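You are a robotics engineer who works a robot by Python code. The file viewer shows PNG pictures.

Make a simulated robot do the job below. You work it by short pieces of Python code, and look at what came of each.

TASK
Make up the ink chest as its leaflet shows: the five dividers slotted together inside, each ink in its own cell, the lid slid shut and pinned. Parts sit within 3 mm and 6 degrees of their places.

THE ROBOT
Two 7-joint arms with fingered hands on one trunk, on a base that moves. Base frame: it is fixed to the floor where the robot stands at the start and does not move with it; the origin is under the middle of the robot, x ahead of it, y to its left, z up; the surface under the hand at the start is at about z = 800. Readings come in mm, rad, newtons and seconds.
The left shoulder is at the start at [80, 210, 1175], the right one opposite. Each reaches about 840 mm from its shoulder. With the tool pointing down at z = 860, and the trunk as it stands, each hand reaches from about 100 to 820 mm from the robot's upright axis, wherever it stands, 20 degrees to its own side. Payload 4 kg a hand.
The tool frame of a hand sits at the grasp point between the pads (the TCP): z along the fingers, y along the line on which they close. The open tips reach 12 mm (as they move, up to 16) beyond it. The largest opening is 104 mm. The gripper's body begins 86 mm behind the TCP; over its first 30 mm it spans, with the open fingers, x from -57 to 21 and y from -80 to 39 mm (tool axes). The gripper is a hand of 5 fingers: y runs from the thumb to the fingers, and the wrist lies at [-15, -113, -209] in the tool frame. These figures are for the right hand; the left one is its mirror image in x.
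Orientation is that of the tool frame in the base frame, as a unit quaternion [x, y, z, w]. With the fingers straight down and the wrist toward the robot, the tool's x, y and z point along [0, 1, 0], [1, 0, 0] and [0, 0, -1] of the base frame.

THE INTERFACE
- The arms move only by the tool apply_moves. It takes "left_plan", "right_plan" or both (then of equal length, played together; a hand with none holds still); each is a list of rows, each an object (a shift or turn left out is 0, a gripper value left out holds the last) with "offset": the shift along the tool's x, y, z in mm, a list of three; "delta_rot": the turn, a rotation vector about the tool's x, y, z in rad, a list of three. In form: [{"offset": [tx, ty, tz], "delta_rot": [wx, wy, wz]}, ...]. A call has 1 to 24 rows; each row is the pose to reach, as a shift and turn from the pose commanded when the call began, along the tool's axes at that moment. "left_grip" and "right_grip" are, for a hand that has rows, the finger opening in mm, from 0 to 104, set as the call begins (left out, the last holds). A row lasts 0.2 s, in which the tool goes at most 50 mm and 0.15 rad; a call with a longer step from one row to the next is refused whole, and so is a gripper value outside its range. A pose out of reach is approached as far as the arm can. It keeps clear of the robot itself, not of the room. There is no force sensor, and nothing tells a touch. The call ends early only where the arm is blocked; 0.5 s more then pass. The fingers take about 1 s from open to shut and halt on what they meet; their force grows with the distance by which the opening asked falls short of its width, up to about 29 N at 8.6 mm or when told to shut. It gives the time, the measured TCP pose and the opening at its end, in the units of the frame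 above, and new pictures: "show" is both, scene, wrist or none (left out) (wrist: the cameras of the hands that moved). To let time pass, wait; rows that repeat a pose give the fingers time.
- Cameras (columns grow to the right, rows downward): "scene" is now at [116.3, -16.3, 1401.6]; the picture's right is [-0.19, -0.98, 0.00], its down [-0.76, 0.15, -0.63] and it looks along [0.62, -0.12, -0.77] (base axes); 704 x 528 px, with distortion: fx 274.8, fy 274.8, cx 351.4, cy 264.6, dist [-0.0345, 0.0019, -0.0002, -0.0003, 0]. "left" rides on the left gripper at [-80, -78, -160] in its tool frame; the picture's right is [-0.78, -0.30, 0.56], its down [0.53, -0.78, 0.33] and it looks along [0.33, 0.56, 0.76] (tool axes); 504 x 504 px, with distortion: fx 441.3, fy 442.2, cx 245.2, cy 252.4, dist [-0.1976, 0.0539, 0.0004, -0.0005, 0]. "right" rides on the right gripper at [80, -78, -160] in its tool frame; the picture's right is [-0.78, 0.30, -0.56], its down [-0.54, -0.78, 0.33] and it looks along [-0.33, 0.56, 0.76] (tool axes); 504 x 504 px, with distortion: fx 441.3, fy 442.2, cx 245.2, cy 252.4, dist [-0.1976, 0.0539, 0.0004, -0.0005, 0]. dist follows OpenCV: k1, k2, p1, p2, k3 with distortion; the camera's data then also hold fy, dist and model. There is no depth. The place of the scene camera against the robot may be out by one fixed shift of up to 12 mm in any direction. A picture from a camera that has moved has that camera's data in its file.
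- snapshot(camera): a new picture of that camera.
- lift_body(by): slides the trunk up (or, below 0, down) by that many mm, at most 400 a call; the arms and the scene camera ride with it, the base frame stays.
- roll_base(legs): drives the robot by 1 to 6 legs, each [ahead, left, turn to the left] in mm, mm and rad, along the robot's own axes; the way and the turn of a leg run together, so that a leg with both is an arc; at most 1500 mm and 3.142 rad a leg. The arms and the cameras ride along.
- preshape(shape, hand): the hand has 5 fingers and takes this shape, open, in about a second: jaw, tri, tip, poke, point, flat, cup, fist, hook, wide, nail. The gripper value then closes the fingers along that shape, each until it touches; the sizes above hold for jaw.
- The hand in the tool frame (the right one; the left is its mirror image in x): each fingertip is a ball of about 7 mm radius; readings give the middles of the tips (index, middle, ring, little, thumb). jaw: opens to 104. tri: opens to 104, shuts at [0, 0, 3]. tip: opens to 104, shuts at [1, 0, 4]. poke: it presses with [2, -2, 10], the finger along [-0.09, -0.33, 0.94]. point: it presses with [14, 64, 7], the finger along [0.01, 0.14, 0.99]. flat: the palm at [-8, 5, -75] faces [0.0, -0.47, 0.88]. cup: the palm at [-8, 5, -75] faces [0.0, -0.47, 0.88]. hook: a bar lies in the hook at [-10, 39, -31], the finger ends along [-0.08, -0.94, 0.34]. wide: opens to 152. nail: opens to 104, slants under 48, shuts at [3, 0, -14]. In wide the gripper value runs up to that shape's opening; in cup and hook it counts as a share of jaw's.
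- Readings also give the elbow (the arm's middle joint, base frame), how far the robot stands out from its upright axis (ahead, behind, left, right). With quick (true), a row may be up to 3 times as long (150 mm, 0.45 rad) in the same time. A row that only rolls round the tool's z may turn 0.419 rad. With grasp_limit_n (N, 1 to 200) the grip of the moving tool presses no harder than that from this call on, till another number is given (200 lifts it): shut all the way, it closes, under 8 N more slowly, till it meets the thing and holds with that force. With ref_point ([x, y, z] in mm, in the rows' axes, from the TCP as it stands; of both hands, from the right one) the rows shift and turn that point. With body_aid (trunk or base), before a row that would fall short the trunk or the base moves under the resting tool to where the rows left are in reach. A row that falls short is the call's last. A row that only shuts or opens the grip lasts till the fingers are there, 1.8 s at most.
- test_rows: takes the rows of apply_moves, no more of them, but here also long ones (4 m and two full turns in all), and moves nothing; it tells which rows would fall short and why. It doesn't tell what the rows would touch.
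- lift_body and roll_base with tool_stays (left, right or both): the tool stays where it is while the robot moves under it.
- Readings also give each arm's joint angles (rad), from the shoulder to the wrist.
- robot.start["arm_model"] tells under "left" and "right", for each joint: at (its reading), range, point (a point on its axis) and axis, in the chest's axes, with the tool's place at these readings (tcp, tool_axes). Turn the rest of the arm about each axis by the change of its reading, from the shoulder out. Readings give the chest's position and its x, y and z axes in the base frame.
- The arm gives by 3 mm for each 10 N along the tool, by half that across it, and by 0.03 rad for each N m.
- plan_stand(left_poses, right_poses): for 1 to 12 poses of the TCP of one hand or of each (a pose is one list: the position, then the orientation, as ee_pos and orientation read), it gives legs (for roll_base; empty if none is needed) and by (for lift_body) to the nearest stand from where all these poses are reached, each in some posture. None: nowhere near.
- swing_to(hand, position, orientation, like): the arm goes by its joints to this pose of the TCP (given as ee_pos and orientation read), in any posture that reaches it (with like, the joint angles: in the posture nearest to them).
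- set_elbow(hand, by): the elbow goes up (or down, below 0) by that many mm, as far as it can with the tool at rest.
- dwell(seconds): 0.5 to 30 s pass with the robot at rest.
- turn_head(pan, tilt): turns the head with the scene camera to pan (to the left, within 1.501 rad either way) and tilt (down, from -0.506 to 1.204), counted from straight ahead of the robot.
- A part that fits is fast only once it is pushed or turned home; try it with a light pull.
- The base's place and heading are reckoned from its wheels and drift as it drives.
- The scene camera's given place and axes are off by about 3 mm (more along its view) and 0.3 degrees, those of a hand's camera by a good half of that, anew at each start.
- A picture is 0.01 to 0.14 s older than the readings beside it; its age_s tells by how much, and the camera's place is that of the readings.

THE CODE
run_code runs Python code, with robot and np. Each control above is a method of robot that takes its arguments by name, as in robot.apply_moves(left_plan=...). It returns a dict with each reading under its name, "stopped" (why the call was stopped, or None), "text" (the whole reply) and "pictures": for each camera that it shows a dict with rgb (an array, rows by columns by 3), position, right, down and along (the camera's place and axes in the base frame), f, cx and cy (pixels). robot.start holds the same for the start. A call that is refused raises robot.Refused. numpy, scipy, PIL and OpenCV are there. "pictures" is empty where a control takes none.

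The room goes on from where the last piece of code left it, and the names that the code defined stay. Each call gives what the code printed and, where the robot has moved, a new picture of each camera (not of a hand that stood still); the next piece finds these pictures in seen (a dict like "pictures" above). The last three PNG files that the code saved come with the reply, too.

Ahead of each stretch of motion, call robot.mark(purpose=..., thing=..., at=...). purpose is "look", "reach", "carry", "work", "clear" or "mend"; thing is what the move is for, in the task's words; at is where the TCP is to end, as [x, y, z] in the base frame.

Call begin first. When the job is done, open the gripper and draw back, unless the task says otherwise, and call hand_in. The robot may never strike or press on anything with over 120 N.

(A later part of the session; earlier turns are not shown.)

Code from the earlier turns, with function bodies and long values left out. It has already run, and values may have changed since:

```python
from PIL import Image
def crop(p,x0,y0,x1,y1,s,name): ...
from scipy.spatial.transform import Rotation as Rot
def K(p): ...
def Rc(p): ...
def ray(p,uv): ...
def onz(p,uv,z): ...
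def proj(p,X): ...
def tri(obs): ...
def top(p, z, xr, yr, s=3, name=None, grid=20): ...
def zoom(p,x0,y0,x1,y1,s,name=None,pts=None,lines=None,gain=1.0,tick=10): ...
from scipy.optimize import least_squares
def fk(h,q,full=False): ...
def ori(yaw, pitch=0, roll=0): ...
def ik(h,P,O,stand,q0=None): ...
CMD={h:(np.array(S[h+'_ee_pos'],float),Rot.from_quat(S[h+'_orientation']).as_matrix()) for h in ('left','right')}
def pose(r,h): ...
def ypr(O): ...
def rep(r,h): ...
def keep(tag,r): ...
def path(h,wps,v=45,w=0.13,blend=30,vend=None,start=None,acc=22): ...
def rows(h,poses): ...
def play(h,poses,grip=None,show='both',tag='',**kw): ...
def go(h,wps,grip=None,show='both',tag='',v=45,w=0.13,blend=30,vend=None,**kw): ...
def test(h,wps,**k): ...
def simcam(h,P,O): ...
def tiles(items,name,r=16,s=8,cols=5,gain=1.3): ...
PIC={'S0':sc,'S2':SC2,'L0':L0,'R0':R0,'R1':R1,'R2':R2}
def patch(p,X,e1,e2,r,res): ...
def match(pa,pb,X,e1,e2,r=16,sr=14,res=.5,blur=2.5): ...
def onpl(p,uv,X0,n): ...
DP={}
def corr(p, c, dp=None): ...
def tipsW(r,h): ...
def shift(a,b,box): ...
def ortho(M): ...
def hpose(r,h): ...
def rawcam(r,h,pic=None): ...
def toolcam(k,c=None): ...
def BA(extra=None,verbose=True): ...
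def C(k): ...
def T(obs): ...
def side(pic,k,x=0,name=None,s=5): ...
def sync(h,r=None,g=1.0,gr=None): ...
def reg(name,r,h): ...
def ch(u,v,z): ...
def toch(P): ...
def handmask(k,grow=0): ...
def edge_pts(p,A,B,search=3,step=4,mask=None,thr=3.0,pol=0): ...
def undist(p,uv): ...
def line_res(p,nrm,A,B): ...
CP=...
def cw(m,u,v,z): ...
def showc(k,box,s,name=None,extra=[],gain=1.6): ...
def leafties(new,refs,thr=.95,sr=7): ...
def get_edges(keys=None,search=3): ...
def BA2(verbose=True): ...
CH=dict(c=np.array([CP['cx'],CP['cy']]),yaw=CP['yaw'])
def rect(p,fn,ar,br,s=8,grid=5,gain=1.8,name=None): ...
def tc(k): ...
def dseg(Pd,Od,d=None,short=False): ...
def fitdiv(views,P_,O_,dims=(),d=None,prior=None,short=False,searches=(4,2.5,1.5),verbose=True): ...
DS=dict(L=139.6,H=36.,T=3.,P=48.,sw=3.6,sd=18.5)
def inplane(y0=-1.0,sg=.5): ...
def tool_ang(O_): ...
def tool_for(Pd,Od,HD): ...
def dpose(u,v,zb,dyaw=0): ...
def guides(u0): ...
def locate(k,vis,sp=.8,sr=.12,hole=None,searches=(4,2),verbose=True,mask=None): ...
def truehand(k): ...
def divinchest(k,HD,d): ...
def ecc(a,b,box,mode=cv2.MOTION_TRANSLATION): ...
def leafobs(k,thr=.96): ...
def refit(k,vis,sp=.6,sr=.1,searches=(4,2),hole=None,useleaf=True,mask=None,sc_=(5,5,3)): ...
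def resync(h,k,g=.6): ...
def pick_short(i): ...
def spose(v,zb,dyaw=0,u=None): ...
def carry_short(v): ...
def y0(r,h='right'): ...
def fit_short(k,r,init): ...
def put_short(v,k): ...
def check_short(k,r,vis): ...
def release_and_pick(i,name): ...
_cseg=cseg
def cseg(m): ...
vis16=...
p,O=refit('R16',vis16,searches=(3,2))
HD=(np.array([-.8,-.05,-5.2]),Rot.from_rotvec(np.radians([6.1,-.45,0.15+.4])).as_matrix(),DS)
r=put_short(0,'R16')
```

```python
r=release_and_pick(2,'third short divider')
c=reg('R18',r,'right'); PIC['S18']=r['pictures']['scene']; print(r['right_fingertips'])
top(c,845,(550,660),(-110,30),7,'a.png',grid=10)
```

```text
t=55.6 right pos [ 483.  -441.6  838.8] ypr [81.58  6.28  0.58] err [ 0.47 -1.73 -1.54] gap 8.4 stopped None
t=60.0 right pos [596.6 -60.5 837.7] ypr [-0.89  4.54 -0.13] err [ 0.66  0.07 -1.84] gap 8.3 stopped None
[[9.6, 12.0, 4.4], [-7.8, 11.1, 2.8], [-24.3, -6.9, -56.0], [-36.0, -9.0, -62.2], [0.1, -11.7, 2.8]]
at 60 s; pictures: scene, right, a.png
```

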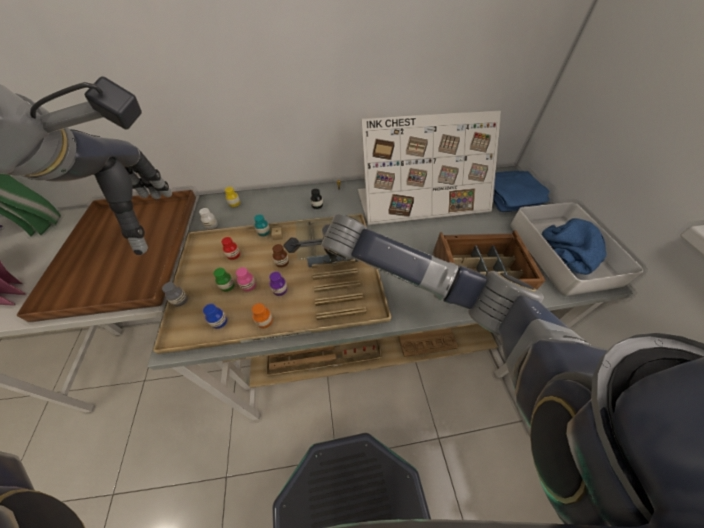

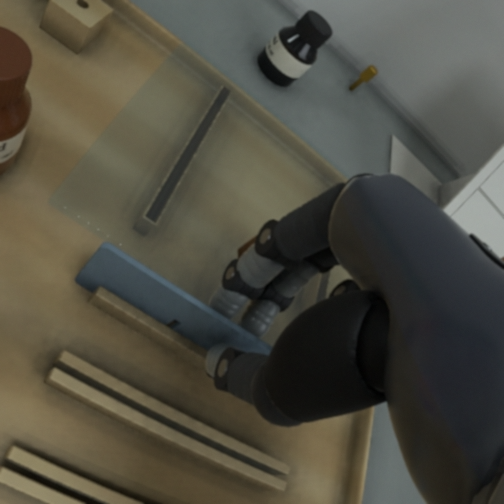

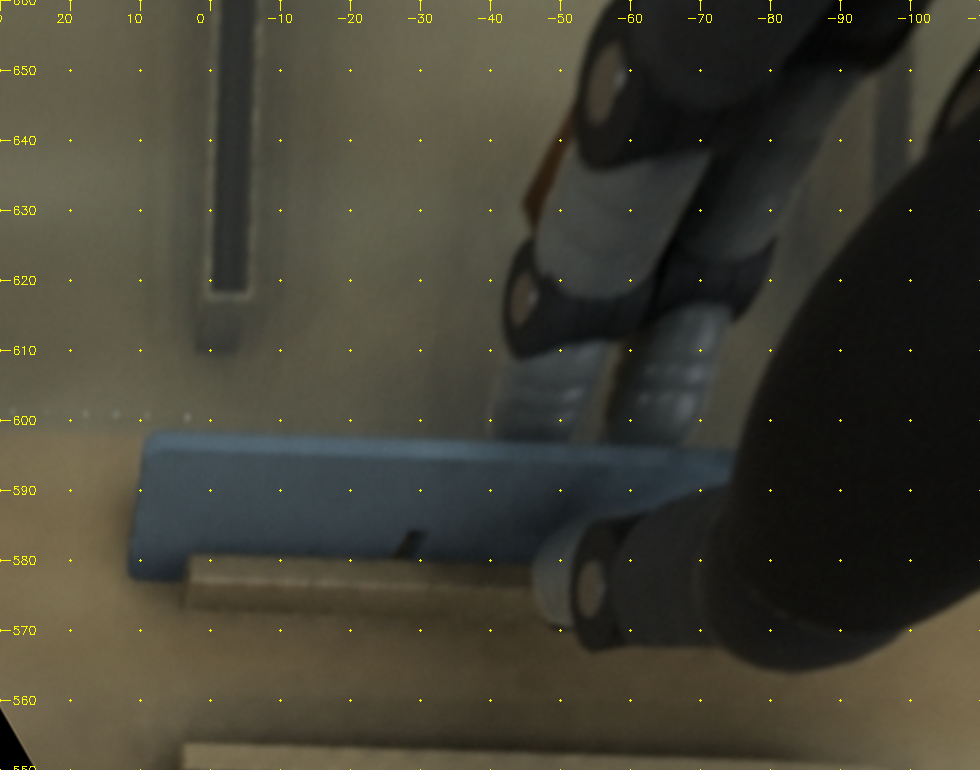

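```python
sync('right',g=.7,gr=.3)
r=play('right',[CMD['right']],grip=0,show=None)
HD=(np.array([0.,0,-6.5]),Rot.from_rotvec(np.radians([6,0,.6])).as_matrix(),DS)
r=carry_short(48)
c=reg('R19',r,'right'); PIC['S19']=r['pictures']['scene']; print(r['right_fingertips'])
vis19={'Lout':(.05,.3),'Lin':(.02,.1),'Bin':(.02,.6),'Bout':(.02,.4),'Fout':(.45,.65),'Fin':(.45,.65),'dNa':(.3,.45),'dNb':(.3,.45),'dFa':(.3,.45),'dFb':(.3,.45),'dMa':(.05,.95),'dMb':(.05,.95)}
p,O=refit('R19',vis19,searches=(4,2)); print(p,ypr(O),CH)
HD=fit_short('R19',r,HD); divinchest('R19',HD,DS)
showc('R19',(0,100,404,504),3,'a.png',extra=[([p+O@a for a in v_],(0,255,0)) for v_ in dseg(*HD,True).values()])
rect(C('R19'),lambda a,b:ch(b,-a,847),(-100,100),(60,-60),6,gain=2.2,name='b.png')
```

```text
t=61.1 right pos [596.4 -59.4 837.7] ypr [-0.89  4.46 -0.05] err [-0.    1.12 -0.55] gap 0.0 stopped None
t=64.8 right pos [ 491.5 -395.3  929.1] ypr [69.71  5.86 -0.23] err [ 0.76 -2.94  0.56] gap 0.0 stopped None
[[7.0, 4.8, 3.3], [-8.8, 5.1, 2.6], [-25.4, -4.2, -66.0], [-37.0, -5.6, -71.6], [-1.6, -5.4, 2.4]]
R19 leaf 0 dp [-0.1   0.04  0.12 -0.06  0.04 -0.08] chest moved [ 0.42 -1.92 -0.01] Lout -0.2/0.1 Lin -0.2/0.1 Bin 0.0/0.1 Bout 0.1/0.9 Fout 0.3/0.1 Fin 0.5/0.2 dNa -0.5/0.0 dNb 0.0/0.1 dFa -0.4/0.2 dFb -0.3/0.1 dMa -0.1/0.1 dMb 0.5/0.3
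[ 491.68 -395.48  928.98] [69.72  5.83 -0.31] {'c': array([ 481.24, -442.  ]), 'yaw': np.float64(-8.765790744850184)}
tf 0.3/0.2(35) tn -0.2/0.2(35) bn 0.0/0.1(24) bn -0.1/0.2(9) lf 0.0/0.1(12) s0l -0.3/0.1(4) s0r 0.3/0.1(4)
sd [0.18 0.2  0.38 0.19 0.48 0.33]
-0.22500000000000053 [-0.98  1.23 -8.56] [ 7.32 -0.58  1.55]
   bottom + [-63.64  62.46 896.64]
   bottom - [ 72.7   30.71 898.65]
   top + [-63.96  63.6  936.63]
   top - [ 72.38  31.85 938.64]
at 65 s; pictures: scene, right, a.png, b.png
```

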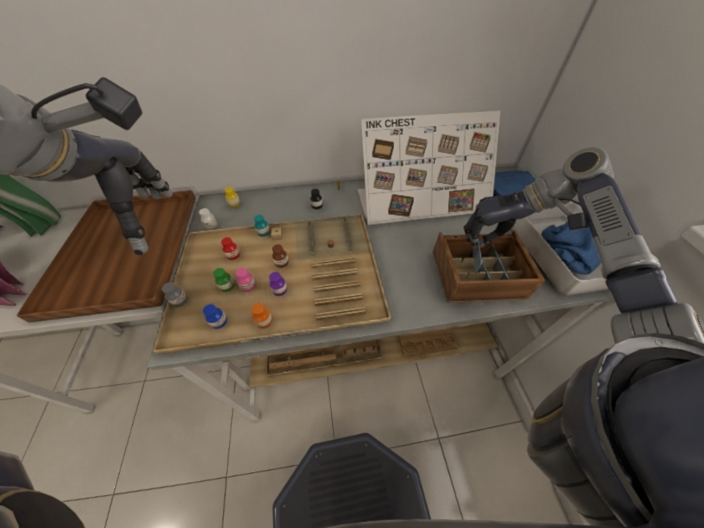

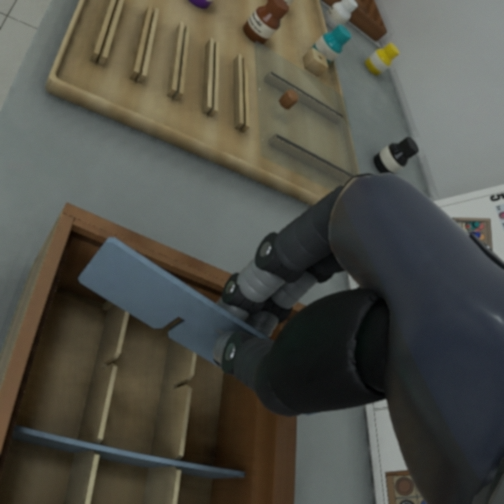

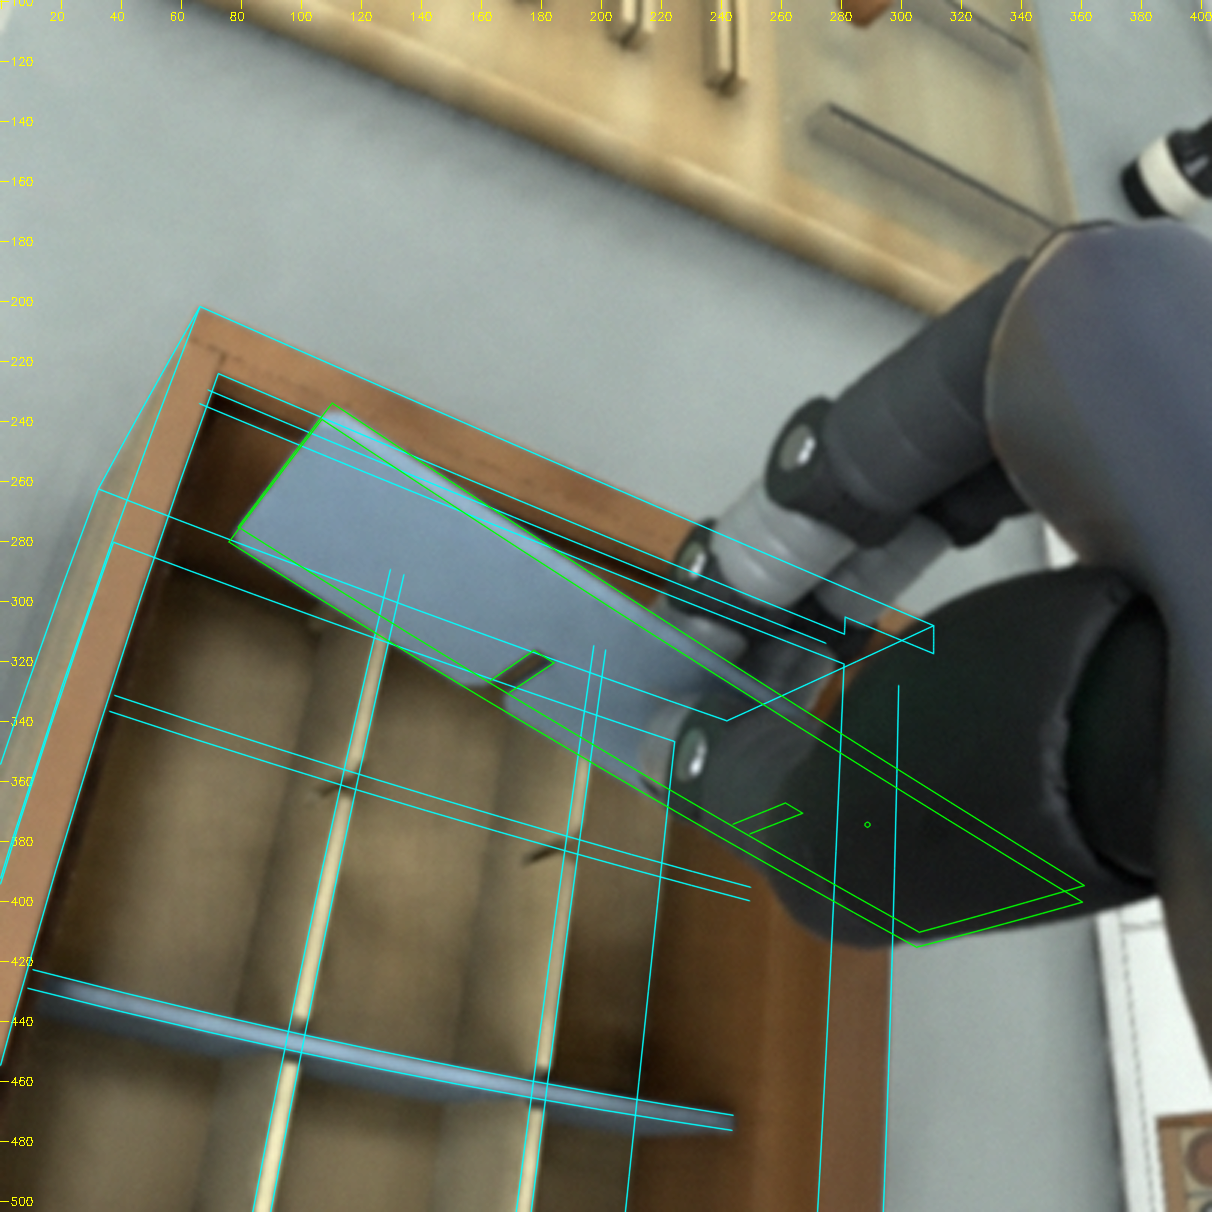

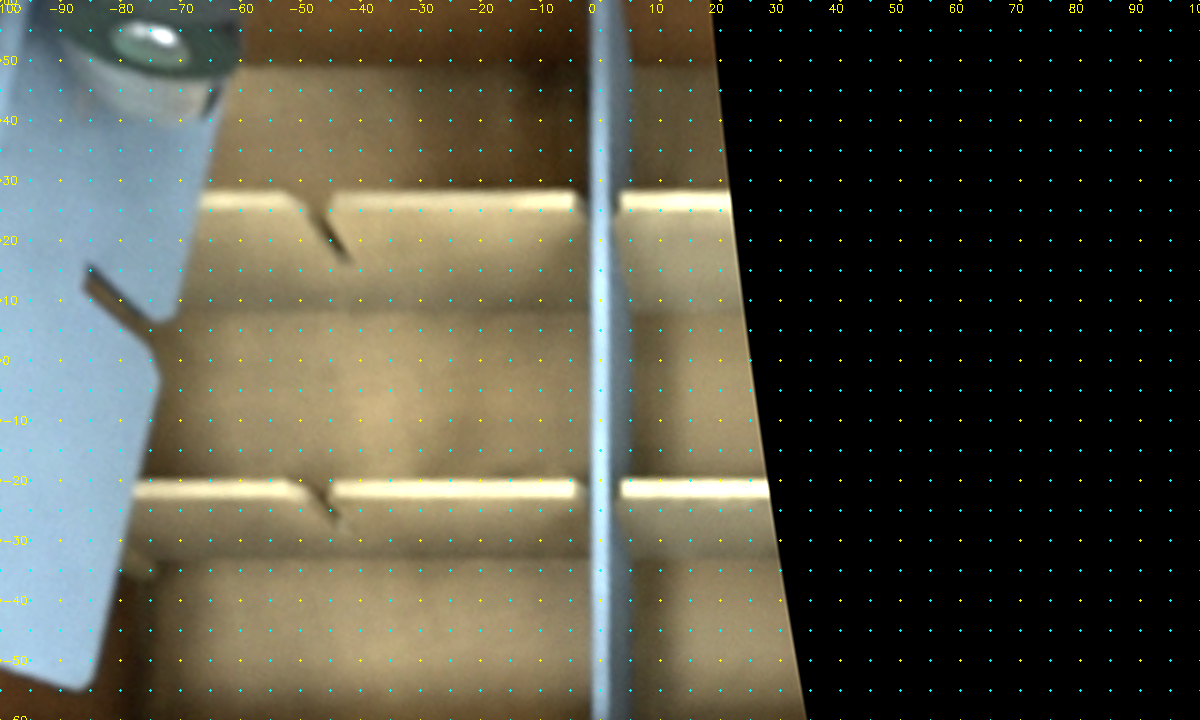

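```python
HD=(np.array([-1.,1.15,-8.4]),Rot.from_rotvec(np.radians([7.3,-.4,1.6])).as_matrix(),DS)
r=put_short(48.1,'R19')
c=reg('R20',r,'right'); PIC['S20']=r['pictures']['scene']; print(r['right_fingertips'])
check_short('R20',r,{'Lout':(.05,.6),'Lin':(.05,.6),'Lslot':(.1,.5),'Bin':(.05,.6),'Bout':(.05,.55),'dMa':(.05,.9),'dMb':(.05,.9)})
```

```text
t=67.6 right pos [ 488.7 -391.7  837.1] ypr [83.2   7.56  0.34] err [-1.2   3.07  0.07] gap 0.0 stopped None
[[7.0, 4.8, 3.3], [-8.8, 5.1, 2.6], [-25.4, -4.2, -66.0], [-37.0, -5.6, -71.6], [-1.6, -5.4, 2.4]]
R20 leaf 0 dp [-0.59  0.45  0.72 -0.04 -0.06 -0.  ] chest moved [-0.91 -0.69  0.02] Lout 0.4/0.1 Lin -0.2/0.1 Lslot -0.5/0.1 Bin 0.1/0.2 Bout -0.0/0.2 dMa -0.8/1.1 dMb 0.8/0.3
[-1.    1.22 -8.71] [ 6.76 -0.7   1.66]
   bottom + [-68.36  51.82 804.47]
   bottom - [ 71.64  52.45 804.95]
   top + [-68.49  51.3  844.47]
   top - [ 71.5   51.93 844.94]
at 68 s; pictures: scene, right, a.png
```

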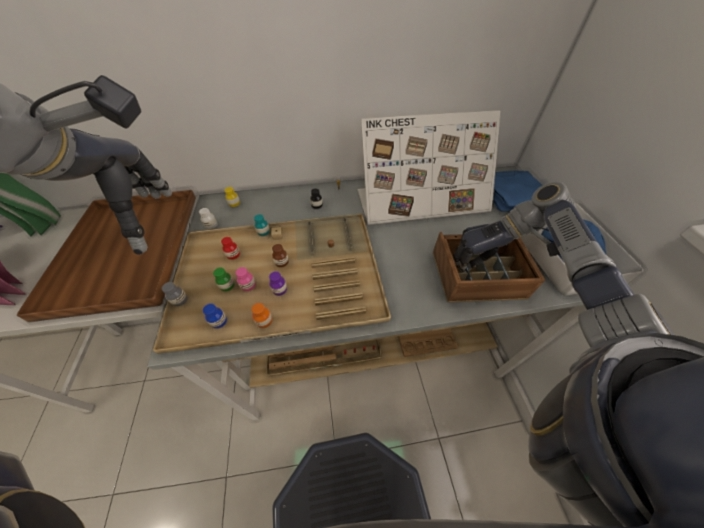

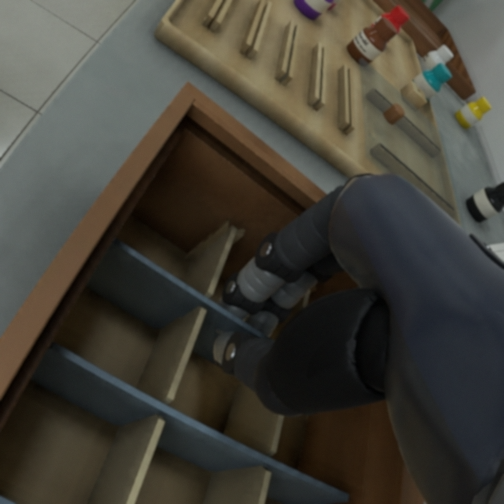

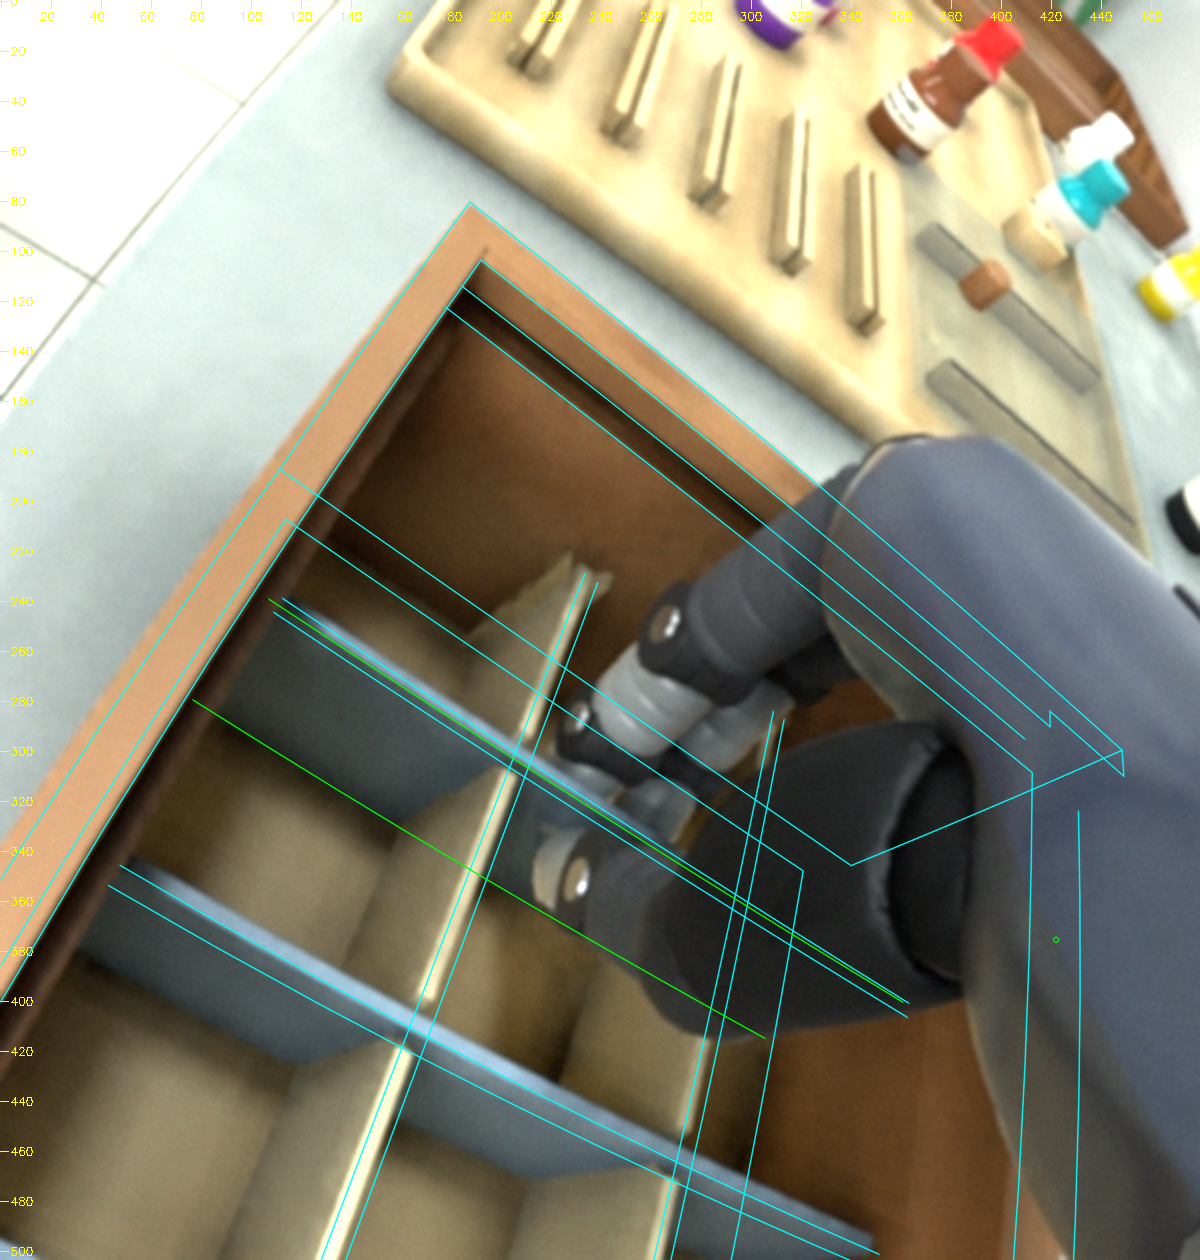

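```python
CP['cy']+=2.5; CP['cx']+=.3; DP.pop('R20')
p,O=refit('R20',{'Lout':(.05,.6),'Lin':(.05,.6),'Lslot':(.1,.5),'Bin':(.05,.6),'Bout':(.05,.55),'dMa':(.05,.9),'dMb':(.05,.9),'dNa':(.28,.45),'dNb':(.28,.45)},searches=(3,2),sp=1.); divinchest('R20',HD,DS); print(CH)
ims=[rect(C(k),lambda a,b:ch(b,-a,847),(-100,20),(40,-80),5,gain=2.4) for k in ('R20',)]
Image.fromarray(ims[0]).save('a.png')
# bottles
def circ(c_,R,z,n=40):
    t=np.linspace(0,2*np.pi,n); return np.c_[c_[0]+R*np.cos(t),c_[1]+R*np.sin(t),np.full(n,z)]
print(tri([(C('R9'),(72,48)),(C('L0'),(469.5,256.5)),(C('S0'),(275,276.3))]))
a=zoom(C('R9'),0,15,125,175,5,gain=1.5); b=zoom(C('R15'),0,0,125,160,5,gain=1.8)
Image.fromarray(np.hstack([a,b])).save('b.png')
```

```text
R20 leaf 0 dp [ 0.66 -0.48 -0.82 -0.02  0.04 -0.04] chest moved [0.39 0.98 0.06] Lout 0.0/0.1 Lin -0.2/0.1 Lslot 0.0/0.1 Bin -0.3/0.2 Bout 0.0/0.3 dMa -0.5/0.2 dMb 0.5/0.4 dNa -0.2/0.1 dNb 0.5/0.2
   bottom + [-68.39  47.95 806.8 ]
   bottom - [ 71.61  48.65 806.81]
   top + [-68.39  47.77 846.8 ]
   top - [ 71.61  48.47 846.81]
{'c': array([ 481.02, -439.2 ]), 'yaw': np.float64(-8.692084668169802)}
(array([533.89,  88.66, 867.27]), [1.54, 0.6, 2.07])
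at 68 s; pictures: a.png, b.png
```

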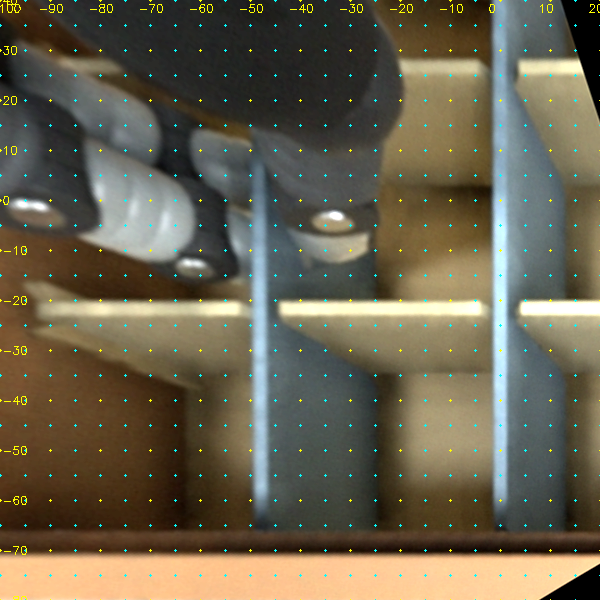

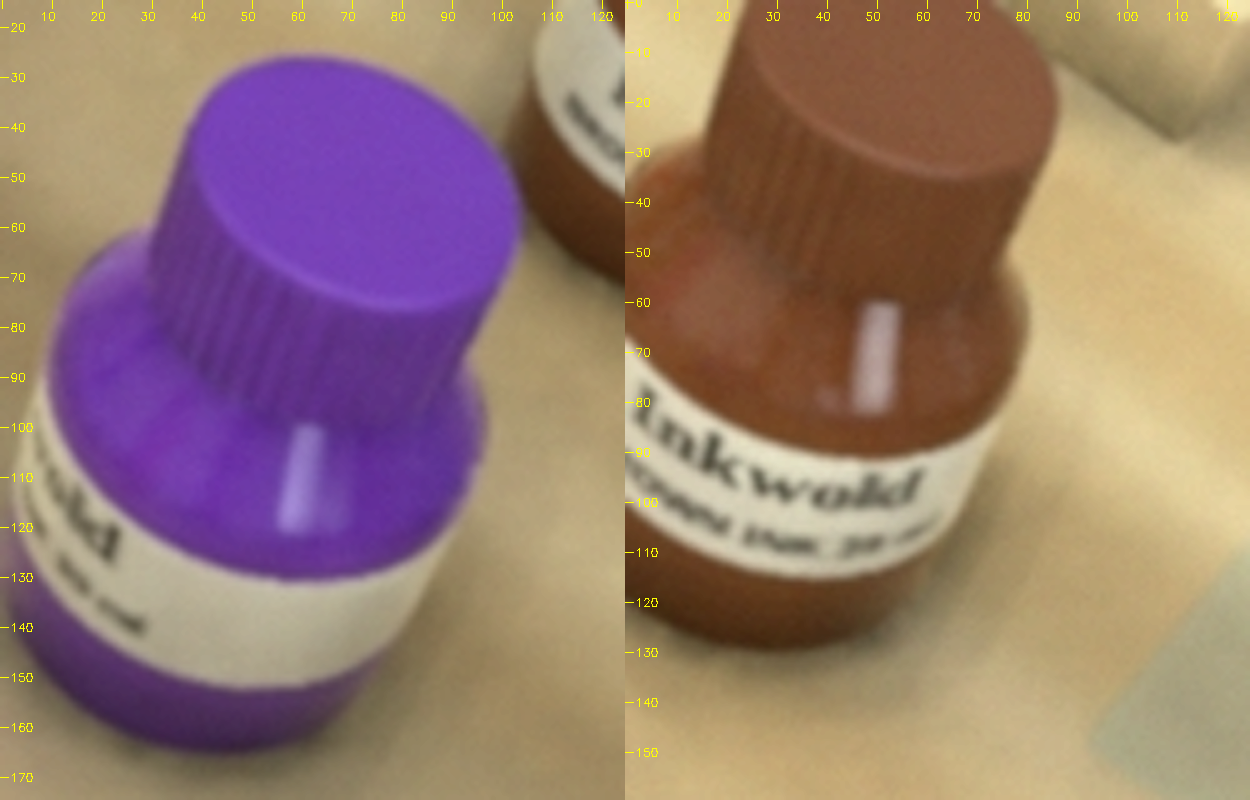

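```python
def fitcirc(p,c0,R,z,arc=None,search=3,free_R=True,mask=None,it=3,verbose=False):
    c_=np.array(c0[:2],float)
    for k in range(it):
        t=np.linspace(0,2*np.pi,25) if arc is None else np.radians(np.linspace(arc[0],arc[1],19)); P_=np.c_[c_[0]+R*np.cos(t),c_[1]+R*np.sin(t),np.full(len(t),z)]
        E=[edge_pts(p,a,b,search=search,step=50,thr=1.,mask=mask) for a,b in zip(P_[:-1],P_[1:])]
        E=np.vstack([e for e in E if len(e)]); X=onz(p,E,z)[:,:2]
        o=least_squares(lambda x:np.linalg.norm(X-x[:2],axis=1)-(x[2] if free_R else R),np.r_[c_,R],loss='soft_l1',f_scale=.2)
        c_=o.x[:2]; R=o.x[2] if free_R else R; search=max(1.5,search*.6)
    return c_,R,np.median(np.abs(o.fun))
for z in (865,867,869):
    print(z,fitcirc(C('R9'),onz(C('R9'),(71,51),z),12.5,z),fitcirc(C('L0'),onz(C('L0'),(469.5,256.5),z),12.5,z))
cc,R_,_=fitcirc(C('R9'),onz(C('R9'),(71,51),867),12.5,867)
zoom(C('R9'),0,15,125,175,7,'a.png',gain=1.5,lines=[circ(cc,R_,867),circ(cc,R_,851),circ(cc,19,839),circ(cc,19,805.5)])
```

```text
865 (array([536.86,  89.85]), np.float64(13.935826352923533), np.float64(0.06702661056062453)) (array([535.3 ,  88.61]), np.float64(13.754320028488209), np.float64(0.26352324022920826))
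867 (array([534.73,  89.26]), np.float64(13.728898639192938), np.float64(0.06667741824069395)) (array([534.57,  88.76]), np.float64(13.692377602289739), np.float64(0.254492745133696))
869 (array([532.6 ,  88.66]), np.float64(13.51960452760346), np.float64(0.06055675022309259)) (array([533.83,  88.91]), np.float64(13.629614177810652), np.float64(0.2455041168542298))
at 68 s; pictures: a.png
```

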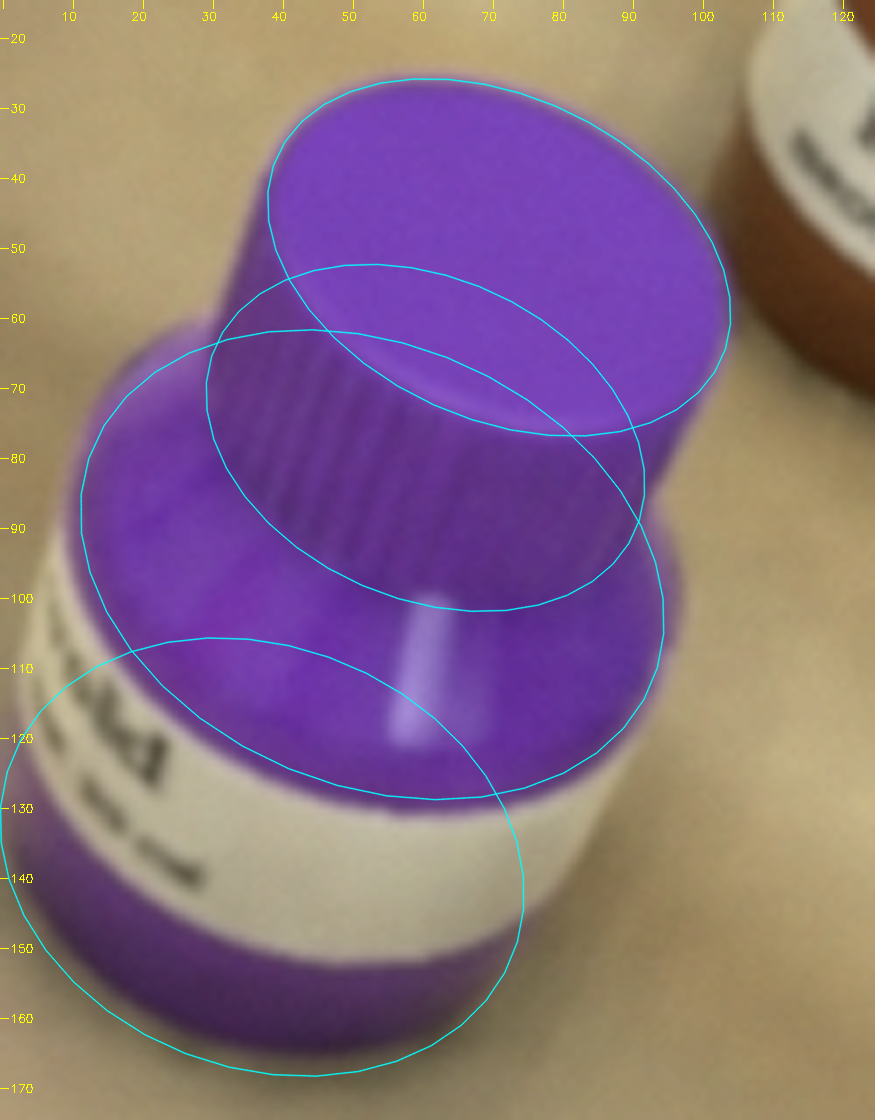

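```python
capuv={'green':(346,298),'yellow':(243.5,113.5),'orange':(483,352),'red':(310,219),'pink':(389,277),'purple':(469.5,256.5),'blue':(376,385),'teal':(340.5,138),'white':(228.5,179.5),'gray':(266,362),'black':(412.8,21.7),'brown':(429.6,186.9)}
BOT={}; ZT={n:(864.3 if n in('yellow','white','black') else 867.3) for n in capuv}
for n,uv in capuv.items():
    cc,R_,e=fitcirc(C('L0'),onz(C('L0'),uv,ZT[n]),13.7,ZT[n]); BOT[n]=np.r_[cc,ZT[n]]; print(n,BOT[n],round(R_,1),round(e,2))
zoom(C('L0'),200,0,504,420,3,'a.png',lines=[circ(b,13.7,b[2]) for b in BOT.values()],tick=20)
for k,uv in (('R9',(420,75)),('R15',(440,105)),('R1',(165,28)),('L0',(300,70))): print(k,onz(C(k),uv,802))
CELL={}
for i,row in enumerate((('green','yellow','orange','red'),('pink','purple','blue','teal'),('white','gray','black','brown'))):
    for j,n in enumerate(row): CELL[n]=(2.4+48*(i-1),72-48*j)
PL={'green':(-135,-35),'yellow':(-70,0),'orange':(-70,0),'red':(-45,-35),'pink':(-20,0),'purple':(-45,0),'blue':(-45,0),'teal':(-20,0),'white':(-45,35),'gray':(-65,0),'black':(-65,0),'brown':(-135,35)}
# roll>0: fingers lean toward +x, i.e. the hand leans to the left hand's camera side
```

```text
green [569.86 223.24 867.3 ] 15.9 0.78
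yellow [922.32 233.72 864.3 ] 13.4 0.17
orange [450.66 127.37 867.3 ] 13.6 0.2
red [680.23 216.89 867.3 ] 13.6 0.17
pink [562.91 169.74 867.3 ] 13.6 0.12
purple [534.46  88.79 867.3 ] 13.7 0.25
blue [468.03 233.34 867.3 ] 15.3 0.42
teal [758.38 132.49 867.3 ] 13.6 0.14
white [826.   298.54 864.3 ] 13.9 0.2
gray [549.76 340.27 867.3 ] 13.9 0.16
black [857.32 -41.34 864.3 ] 13.5 0.2
brown [626.07  81.06 867.3 ] 13.6 0.09
R9 [ 980.33 -214.1   802.  ]
R15 [1082.36 -304.31  802.  ]
R1 [986.87 -78.83 802.  ]
L0 [995.68 123.32 802.  ]
at 68 s; pictures: a.png
```

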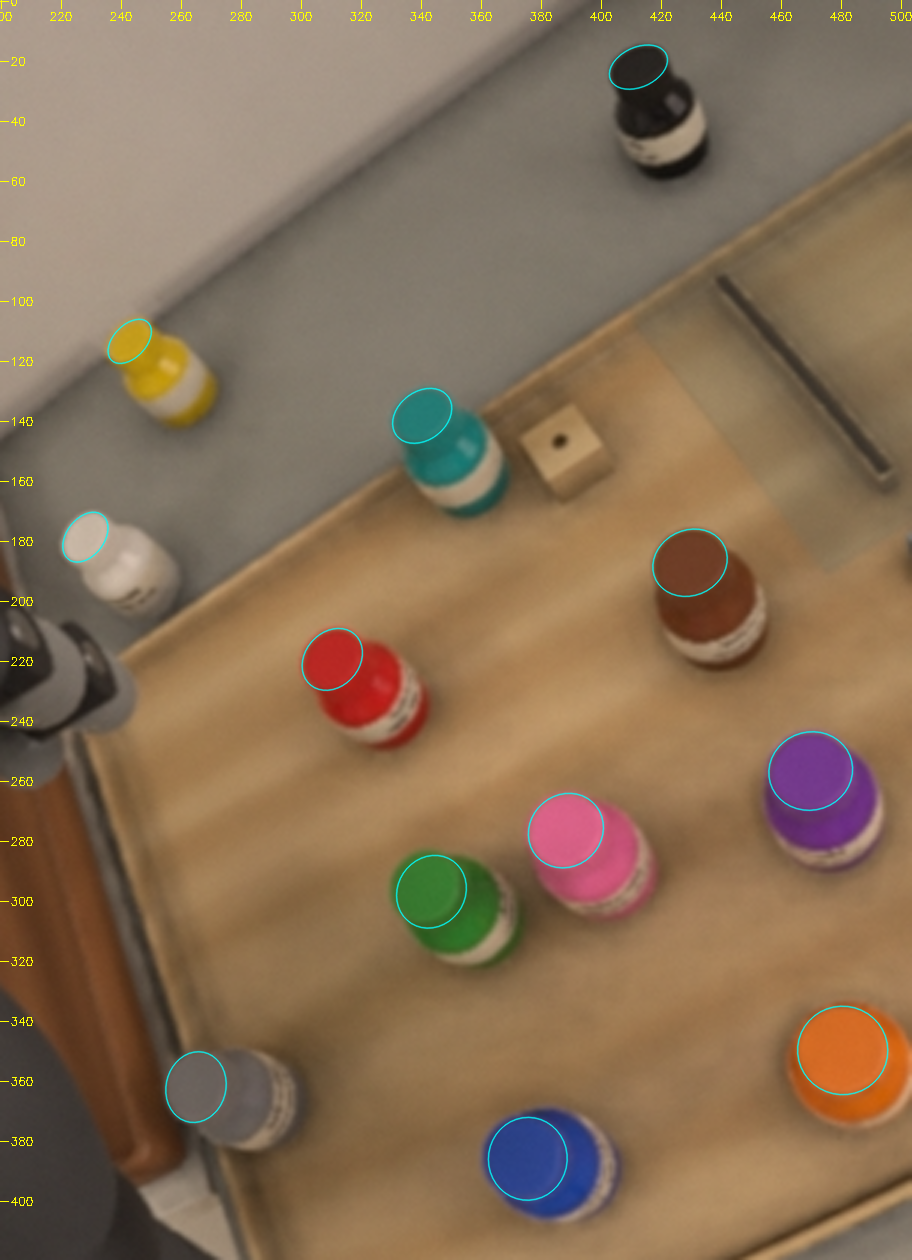

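```python
import time
def ikb(h,P,O,st):
    best=None
    for q0 in ([.6,1.0,-1.0,1.4,.8,-1.3,.3],[1.0,.6,.1,1.5,0,-1.4,0]):
        q,e,m=ik(h,P,O,st,np.array(q0))
        sc_=m-(0 if e<1 else 1+e/50)
        if best is None or sc_>best[3]: best=(q,e,m,sc_)
        if sc_>.35: break
    return best
def evalstand(st,verbose=False):
    out={}
    for n in CELL:
        yw,ro=PL[n]
        out['put '+n]=min((ikb('left',ch(*CELL[n],z),ori(CH['yaw']+yw,0,ro),st) for z in (865,965)),key=lambda a:a[3])+(yw,)
        c_=[ikb('left',BOT[n]+[0,0,-2],ori(y_,0,ro),st)+(y_,) for y_ in (-60,-35,-10,20)]
        out['pick '+n]=max(c_,key=lambda a:a[3])
    out['pin']=ikb('left',[940,-130,832],ori(-10),st)+(0,)
    out['lid pick']=ikb('left',[648,-61,836],ori(55),st)+(0,); out['lid put']=ikb('left',ch(190,0,890),ori(-132),st)+(0,); out['lid shut']=ikb('left',ch(50,0,890),ori(-132),st)+(0,)
    print(st,' '.join('%s:%.2f'%(k,v[3]) for k,v in sorted(out.items(),key=lambda kv:kv[1][3])[:7]))
    if verbose:
        for k,v in out.items(): print('  %-12s'%k,v[0],'e %.1f m %.2f yaw %d'%(v[1],v[2],v[4]))
t0=time.time()
for st in [(145,-212,-15,1176),(160,-225,-10,1176),(130,-190,-20,1176)]: evalstand(st,st[2]==-15)
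print(time.time()-t0)
```

```text
(145, -212, -15, 1176) lid put:-1.15 pick yellow:0.09 pick green:0.21 pick blue:0.22 put green:0.22 pick purple:0.25 lid pick:0.31
  put green    [-0.07  1.39 -1.45  1.    2.19 -1.78 -0.89] e 0.0 m 0.22 yaw -135
  pick green   [ 1.66  1.08 -1.16  0.85  1.77 -1.79 -0.96] e 0.0 m 0.21 yaw -35
  put yellow   [ 0.18  1.36 -1.43  1.93  1.05 -1.24  0.63] e 0.0 m 0.64 yaw -70
  pick yellow  [ 0.67  1.33  0.21  0.12 -0.14 -0.81 -0.11] e 0.1 m 0.09 yaw 20
  put orange   [ 0.01  1.36 -1.4   1.78  1.02 -1.24  0.64] e 0.0 m 0.76 yaw -70
  pick orange  [-0.5  -0.63  1.64  2.07  1.3  -1.69 -0.99] e 0.1 m 0.32 yaw -35
  put red      [ 0.06  1.04 -1.26  1.71  0.93 -1.06  1.02] e 0.0 m 0.85 yaw -45
  pick red     [ 1.16  0.55  0.03  1.35  0.77 -1.55 -0.24] e 0.0 m 0.46 yaw 20
  put pink     [ 0.16  0.92 -1.52  1.9   0.32 -1.66  1.3 ] e 0.0 m 0.35 yaw -20
  pick pink    [ 0.76  0.15  0.3   2.08  0.22 -1.63 -0.38] e 0.0 m 0.38 yaw 20
  put purple   [ 0.12  1.44 -1.49  1.86  0.91 -1.37  1.08] e 0.0 m 0.64 yaw -45
  pick purple  [ 0.54 -0.12  0.27  2.32  0.14 -1.57 -0.14] e 0.0 m 0.25 yaw 20
  put blue     [-0.04  1.44 -1.46  1.7   0.89 -1.37  1.07] e 0.0 m 0.64 yaw -45
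  pick blue    [ 1.    0.17  0.54  2.07  0.43 -1.79 -0.75] e 0.0 m 0.22 yaw 20
  put teal     [-0.34  1.56 -1.56  1.43  0.91 -1.55  1.54] e 0.0 m 0.46 yaw -20
  pick teal    [ 1.07  0.69 -0.52  1.39  0.61 -1.4  -0.39] e 0.0 m 0.61 yaw -10
  put white    [-0.07  1.62 -1.73  1.8   0.77 -1.66  1.02] e 0.0 m 0.34 yaw -45
  pick white   [ 0.95  0.84 -0.07  0.93  0.55 -1.07 -1.53] e 0.0 m 0.90 yaw -35
  put gray     [ 0.21  1.32 -1.35  1.67  1.1  -1.21  0.4 ] e 0.0 m 0.80 yaw -65
  pick gray    [ 1.18  0.54  0.28  1.58  0.32 -1.64 -0.75] e 0.0 m 0.37 yaw 20
  put black    [ 0.05  1.32 -1.32  1.53  1.06 -1.21  0.41] e 0.0 m 0.80 yaw -65
  pick black   [ 0.76  1.03 -0.88  0.96  1.01 -1.14 -0.46] e 0.0 m 0.87 yaw -35
  put brown    [ 0.01  1.16 -1.17  1.4   1.4  -1.06 -1.27] e 0.0 m 0.95 yaw -135
  pick brown   [-0.45  0.22  0.68  1.91 -0.83 -1.52 -0.07] e 0.0 m 0.49 yaw 20
  pin          [ 0.3   1.17 -0.77  0.43  0.63 -0.86  0.12] e 0.0 m 0.40 yaw 0
  lid pick     [-0.7   0.36  0.72  1.79 -0.84 -1.7   0.93] e 0.0 m 0.31 yaw 0
  lid put      [-0.37  1.42 -0.48  0.05  1.13 -1.52 -1.69] e 8.5 m 0.02 yaw 0
  lid shut     [-0.    1.2  -1.26  1.09  1.66 -1.33 -1.07] e 0.0 m 0.67 yaw 0
(160, -225, -10, 1176) lid put:-1.14 pick yellow:0.02 pick blue:0.22 put green:0.22 pick purple:0.25 lid pick:0.27 pick green:0.28
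(130, -190, -20, 1176) lid put:-1.24 pick yellow:0.18 pick green:0.19 put white:0.22 put green:0.22 pick blue:0.22 pick purple:0.23
52.26959228515625
at 68 s; pictures: none, as the robot has not moved
```

```python
def emu(P,O,st):
    Rz=Rot.from_euler('z',-st[2],degrees=True).as_matrix(); return Rz@(np.array(P,float)-[st[0],st[1],0])+[1.5,-1,0],Rz@O
def tseq(seq,st=(1.5,-1,0),h='right',brief=True):
    ps=[emu(P,O,st) for _,P,O in seq]
    r=robot.test_rows(**{h+'_plan':rows(h,ps)}); t=r['text'].split('\n')
    print([s[0] for s in seq if s[0]]); print('   ',' | '.join(x for x in t if 'fingertips' not in x)[:700]); return r
# right hand: roll<0 leans the hand to the camera side, roll>0 to the little finger's side
PR={'green':(45,33),'yellow':(-70,0),'orange':(-70,0),'red':(-45,-33),'pink':(-20,0),'purple':(-45,0),'blue':(-45,0),'teal':(-20,0),'white':(-45,33),'gray':(-65,0),'black':(-65,0),'brown':(45,-33)}
def cyc(n,py,st,ro=None,yw=None,pi=0):
    yw_,ro_=PR[n]; ro=ro_ if ro is None else ro; yw=yw_ if yw is None else yw
    Op=ori(py,pi,ro); Oq=ori(CH['yaw']+yw,pi,ro); b=BOT[n]+[0,0,-1]
    up=CMD['right']; 
    seq=[('',b+[0,0,80],Op),('pick '+n,b,Op),('',b+[0,0,85],Op),('',ch(*CELL[n],960),Oq),('put',ch(*CELL[n],867),Oq),('',ch(*CELL[n],960),Oq)]
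    ps=[(up[0]+[0,0,110],up[1]),(np.array([520,-200,980.]),ori(20))]+[emu(P,O,st) for _,P,O in seq]
    r=robot.test_rows(right_plan=rows('right',ps)); print(n,py,yw,ro,':',' | '.join(x for x in r['text'].split('\n') if 'fingertips' not in x)[:420])
A0=(1.5,-1,0)
cyc('green',80,A0); cyc('orange',30,A0); cyc('red',-10,A0)
for st in [(150,160,10)]:
    for n,py in [('yellow',20),('pink',40),('purple',40),('blue',55),('teal',20),('white',70),('gray',50),('black',0),('brown',0)]: cyc(n,py,st)
```

```text
green 80 45 33 : right hand would fall short: row 3, 4, 5, 6 (row 3: joint 4 at its end (1 is at the shoulder); short by 63.0 mm and 0.192 rad; another posture of the arm reaches the last pose; with body_aid the robot looks for a place from which the rows are in reach)
orange 30 -70 0 : every row is in reach
red -10 -45 -33 : right hand would fall short: row 3, 4, 5, 6 (row 3: the arm would meet the other arm; short by 148.0 mm and 0.262 rad; another posture of the arm reaches the last pose; with body_aid the robot looks for a place from which the rows are in reach)
yellow 20 -70 0 : every row is in reach
pink 40 -20 0 : every row is in reach
purple 40 -45 0 : every row is in reach
blue 55 -45 0 : right hand would fall short: row 6, 7, 8 (row 6: the arm would meet the robot's body; short by 595.0 mm and 1.606 rad; another posture of the arm reaches the last pose; with body_aid the robot looks for a place from which the rows are in reach)
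teal 20 -20 0 : every row is in reach
white 70 -45 33 : right hand would fall short: row 3, 4, 5, 6 (row 3: joint 4 at its end (1 is at the shoulder); short by 51.0 mm and 0.157 rad; another posture of the arm reaches the last pose; with body_aid the robot looks for a place from which the rows are in reach)
gray 50 -65 0 : every row is in reach
black 0 -65 0 : every row is in reach
brown 0 45 -33 : right hand would fall short: row 6, 7, 8 (row 6: the arm would meet the robot's body; short by 314.0 mm and 0.332 rad; another posture of the arm reaches the last pose; with body_aid the robot looks for a place from which the rows are in reach)
at 68 s; pictures: scene
```

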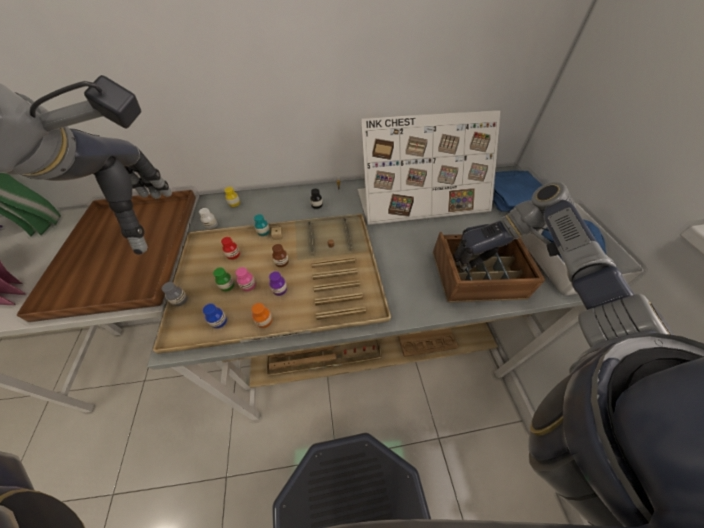

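```python
def cyc(n,py,st,ro=None,yw=None,pi=0,via=(620,-130,965)):
    yw_,ro_=PR[n]; ro=ro_ if ro is None else ro; yw=yw_ if yw is None else yw
    Op=ori(py,pi,ro); Oq=ori(CH['yaw']+yw,pi,ro); b=BOT[n]+[0,0,-1]; Om=ori(.5*(py+CH['yaw']+yw),pi,ro)
    up=CMD['right']; 
    seq=[(via,Om),(b+[0,0,80],Op),(b,Op),(b+[0,0,85],Op),(via,Om),(ch(*CELL[n],960),Oq),(ch(*CELL[n],867),Oq),(ch(*CELL[n],960),Oq)]
    ps=[(up[0]+[0,0,110],up[1]),(np.array([520,-250,980.]),ori(20))]+[emu(P,O,st) for P,O in seq]
    r=robot.test_rows(right_plan=rows('right',ps)); print(n,py,yw,ro,':',' | '.join(x for x in r['text'].split('\n') if 'fingertips' not in x)[:200])
cyc('green',0,A0); cyc('red',80,A0)
for st in [(150,160,10),(160,150,5)]:
    print(st)
    for n,py in [('yellow',20),('red',80),('pink',40),('purple',40),('blue',55),('teal',20),('white',-15),('gray',50),('black',0),('brown',50)]: cyc(n,py,st)
    up=CMD['right']
    for seq in ([([620,-130,965],ori(50)),([648,-61,900],ori(100)),([648,-61,836],ori(100)),([648,-61,930],ori(100)),([650,-250,930],ori(5)),(ch(195,0,930),ori(-87)),(ch(195,0,890),ori(-87)),(ch(50,0,890),ori(-87))],
                [([700,-130,965],ori(0)),([938,-130,900],ori(-10)),([938,-130,830],ori(-10)),([938,-130,930],ori(-10)),(ch(80,60,930),ori(-40)),(ch(80,60,885),ori(-40))]):
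        r=robot.test_rows(right_plan=rows('right',[(up[0]+[0,0,110],up[1]),(np.array([520,-250,980.]),ori(20))]+[emu(P,O,st) for P,O in seq])); print(r['text'].split('\n')[0][:200])
```

```text
green 0 45 33 : every row is in reach
red 80 -45 -33 : every row is in reach
(150, 160, 10)
yellow 20 -70 0 : right hand would fall short: row 5 (row 5: joint 4 at its end (1 is at the shoulder); short by 10.0 mm and 0.0 rad; another posture of the arm reaches the last pose; with body_aid the robot looks for 
red 80 -45 -33 : every row is in reach
pink 40 -20 0 : every row is in reach
purple 40 -45 0 : every row is in reach
blue 55 -45 0 : every row is in reach
teal 20 -20 0 : every row is in reach
white -15 -45 33 : every row is in reach
gray 50 -65 0 : every row is in reach
black 0 -65 0 : every row is in reach
brown 50 45 -33 : every row is in reach
every row is in reach
every row is in reach
(160, 150, 5)
yellow 20 -70 0 : right hand would fall short: row 4, 5, 6 (row 4: joint 4 at its end (1 is at the shoulder); short by 10.0 mm and 0.017 rad; another posture of the arm reaches the last pose; with body_aid the robot lo
red 80 -45 -33 : every row is in reach
pink 40 -20 0 : every row is in reach
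purple 40 -45 0 : every row is in reach
blue 55 -45 0 : every row is in reach
teal 20 -20 0 : every row is in reach
white -15 -45 33 : every row is in reach
gray 50 -65 0 : every row is in reach
black 0 -65 0 : every row is in reach
brown 50 45 -33 : every row is in reach
every row is in reach
every row is in reach
at 68 s; pictures: scene
```

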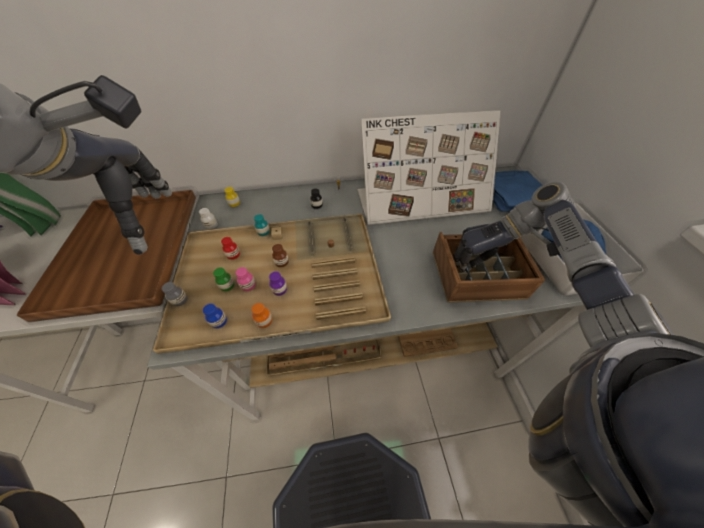

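```python
st=(150,160,10)
for py in (50,80): cyc('orange',py,st)
cyc('yellow',55,st,ro=-25)
resync('right','R20',.7)
p0,O0=CMD['right']
robot.mark(purpose='clear',thing='third short divider',at=(p0+[0,0,105]).tolist())
play('right',[(p0,O0)],grip=8,show=None)
r=go('right',[(p0+[0,0,35],O0,20),(p0+[5,15,112],O0)],tag='up',blend=10)
reg('R21',r,'right'); PIC['S21']=r['pictures']['scene']
robot.mark(purpose='reach',thing='green ink',at=BOT['green'].tolist())
r=keep('tip',robot.preshape(shape='tip',hand='right')); print(r['right_fingertips'],r['right_finger_gap'])
```

```text
orange 50 -70 0 : right hand would fall short: row 4, 5, 6, 7 (row 4: the arm would meet the robot's body; short by 92.0 mm and 0.332 rad; another posture of the arm reaches the last pose; with body_aid the robot looks
orange 80 -70 0 : every row is in reach
yellow 55 -70 -25 : right hand would fall short: row 8, 10 (row 8: the arm would meet the robot's body; short by 29.0 mm and 0.105 rad; another posture of the arm reaches the last pose; with body_aid the robot looks for 
t=68.9 right pos [ 488.7 -391.4  836.1] ypr [83.2   7.56  0.34] err [-0.46  1.28 -1.84] gap 8.4 stopped None
t=70.3 right pos [ 494.  -377.5  949.5] ypr [83.2   7.45  0.33] err [-0.16  0.18 -0.44] gap 8.3 stopped None
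[[0.7, 56.1, 3.0], [-9.2, -3.5, -44.8], [-24.9, -7.7, -55.9], [-36.0, -8.3, -61.9], [-0.2, -59.3, 1.8]] 101.0
at 71 s; pictures: scene, right
```

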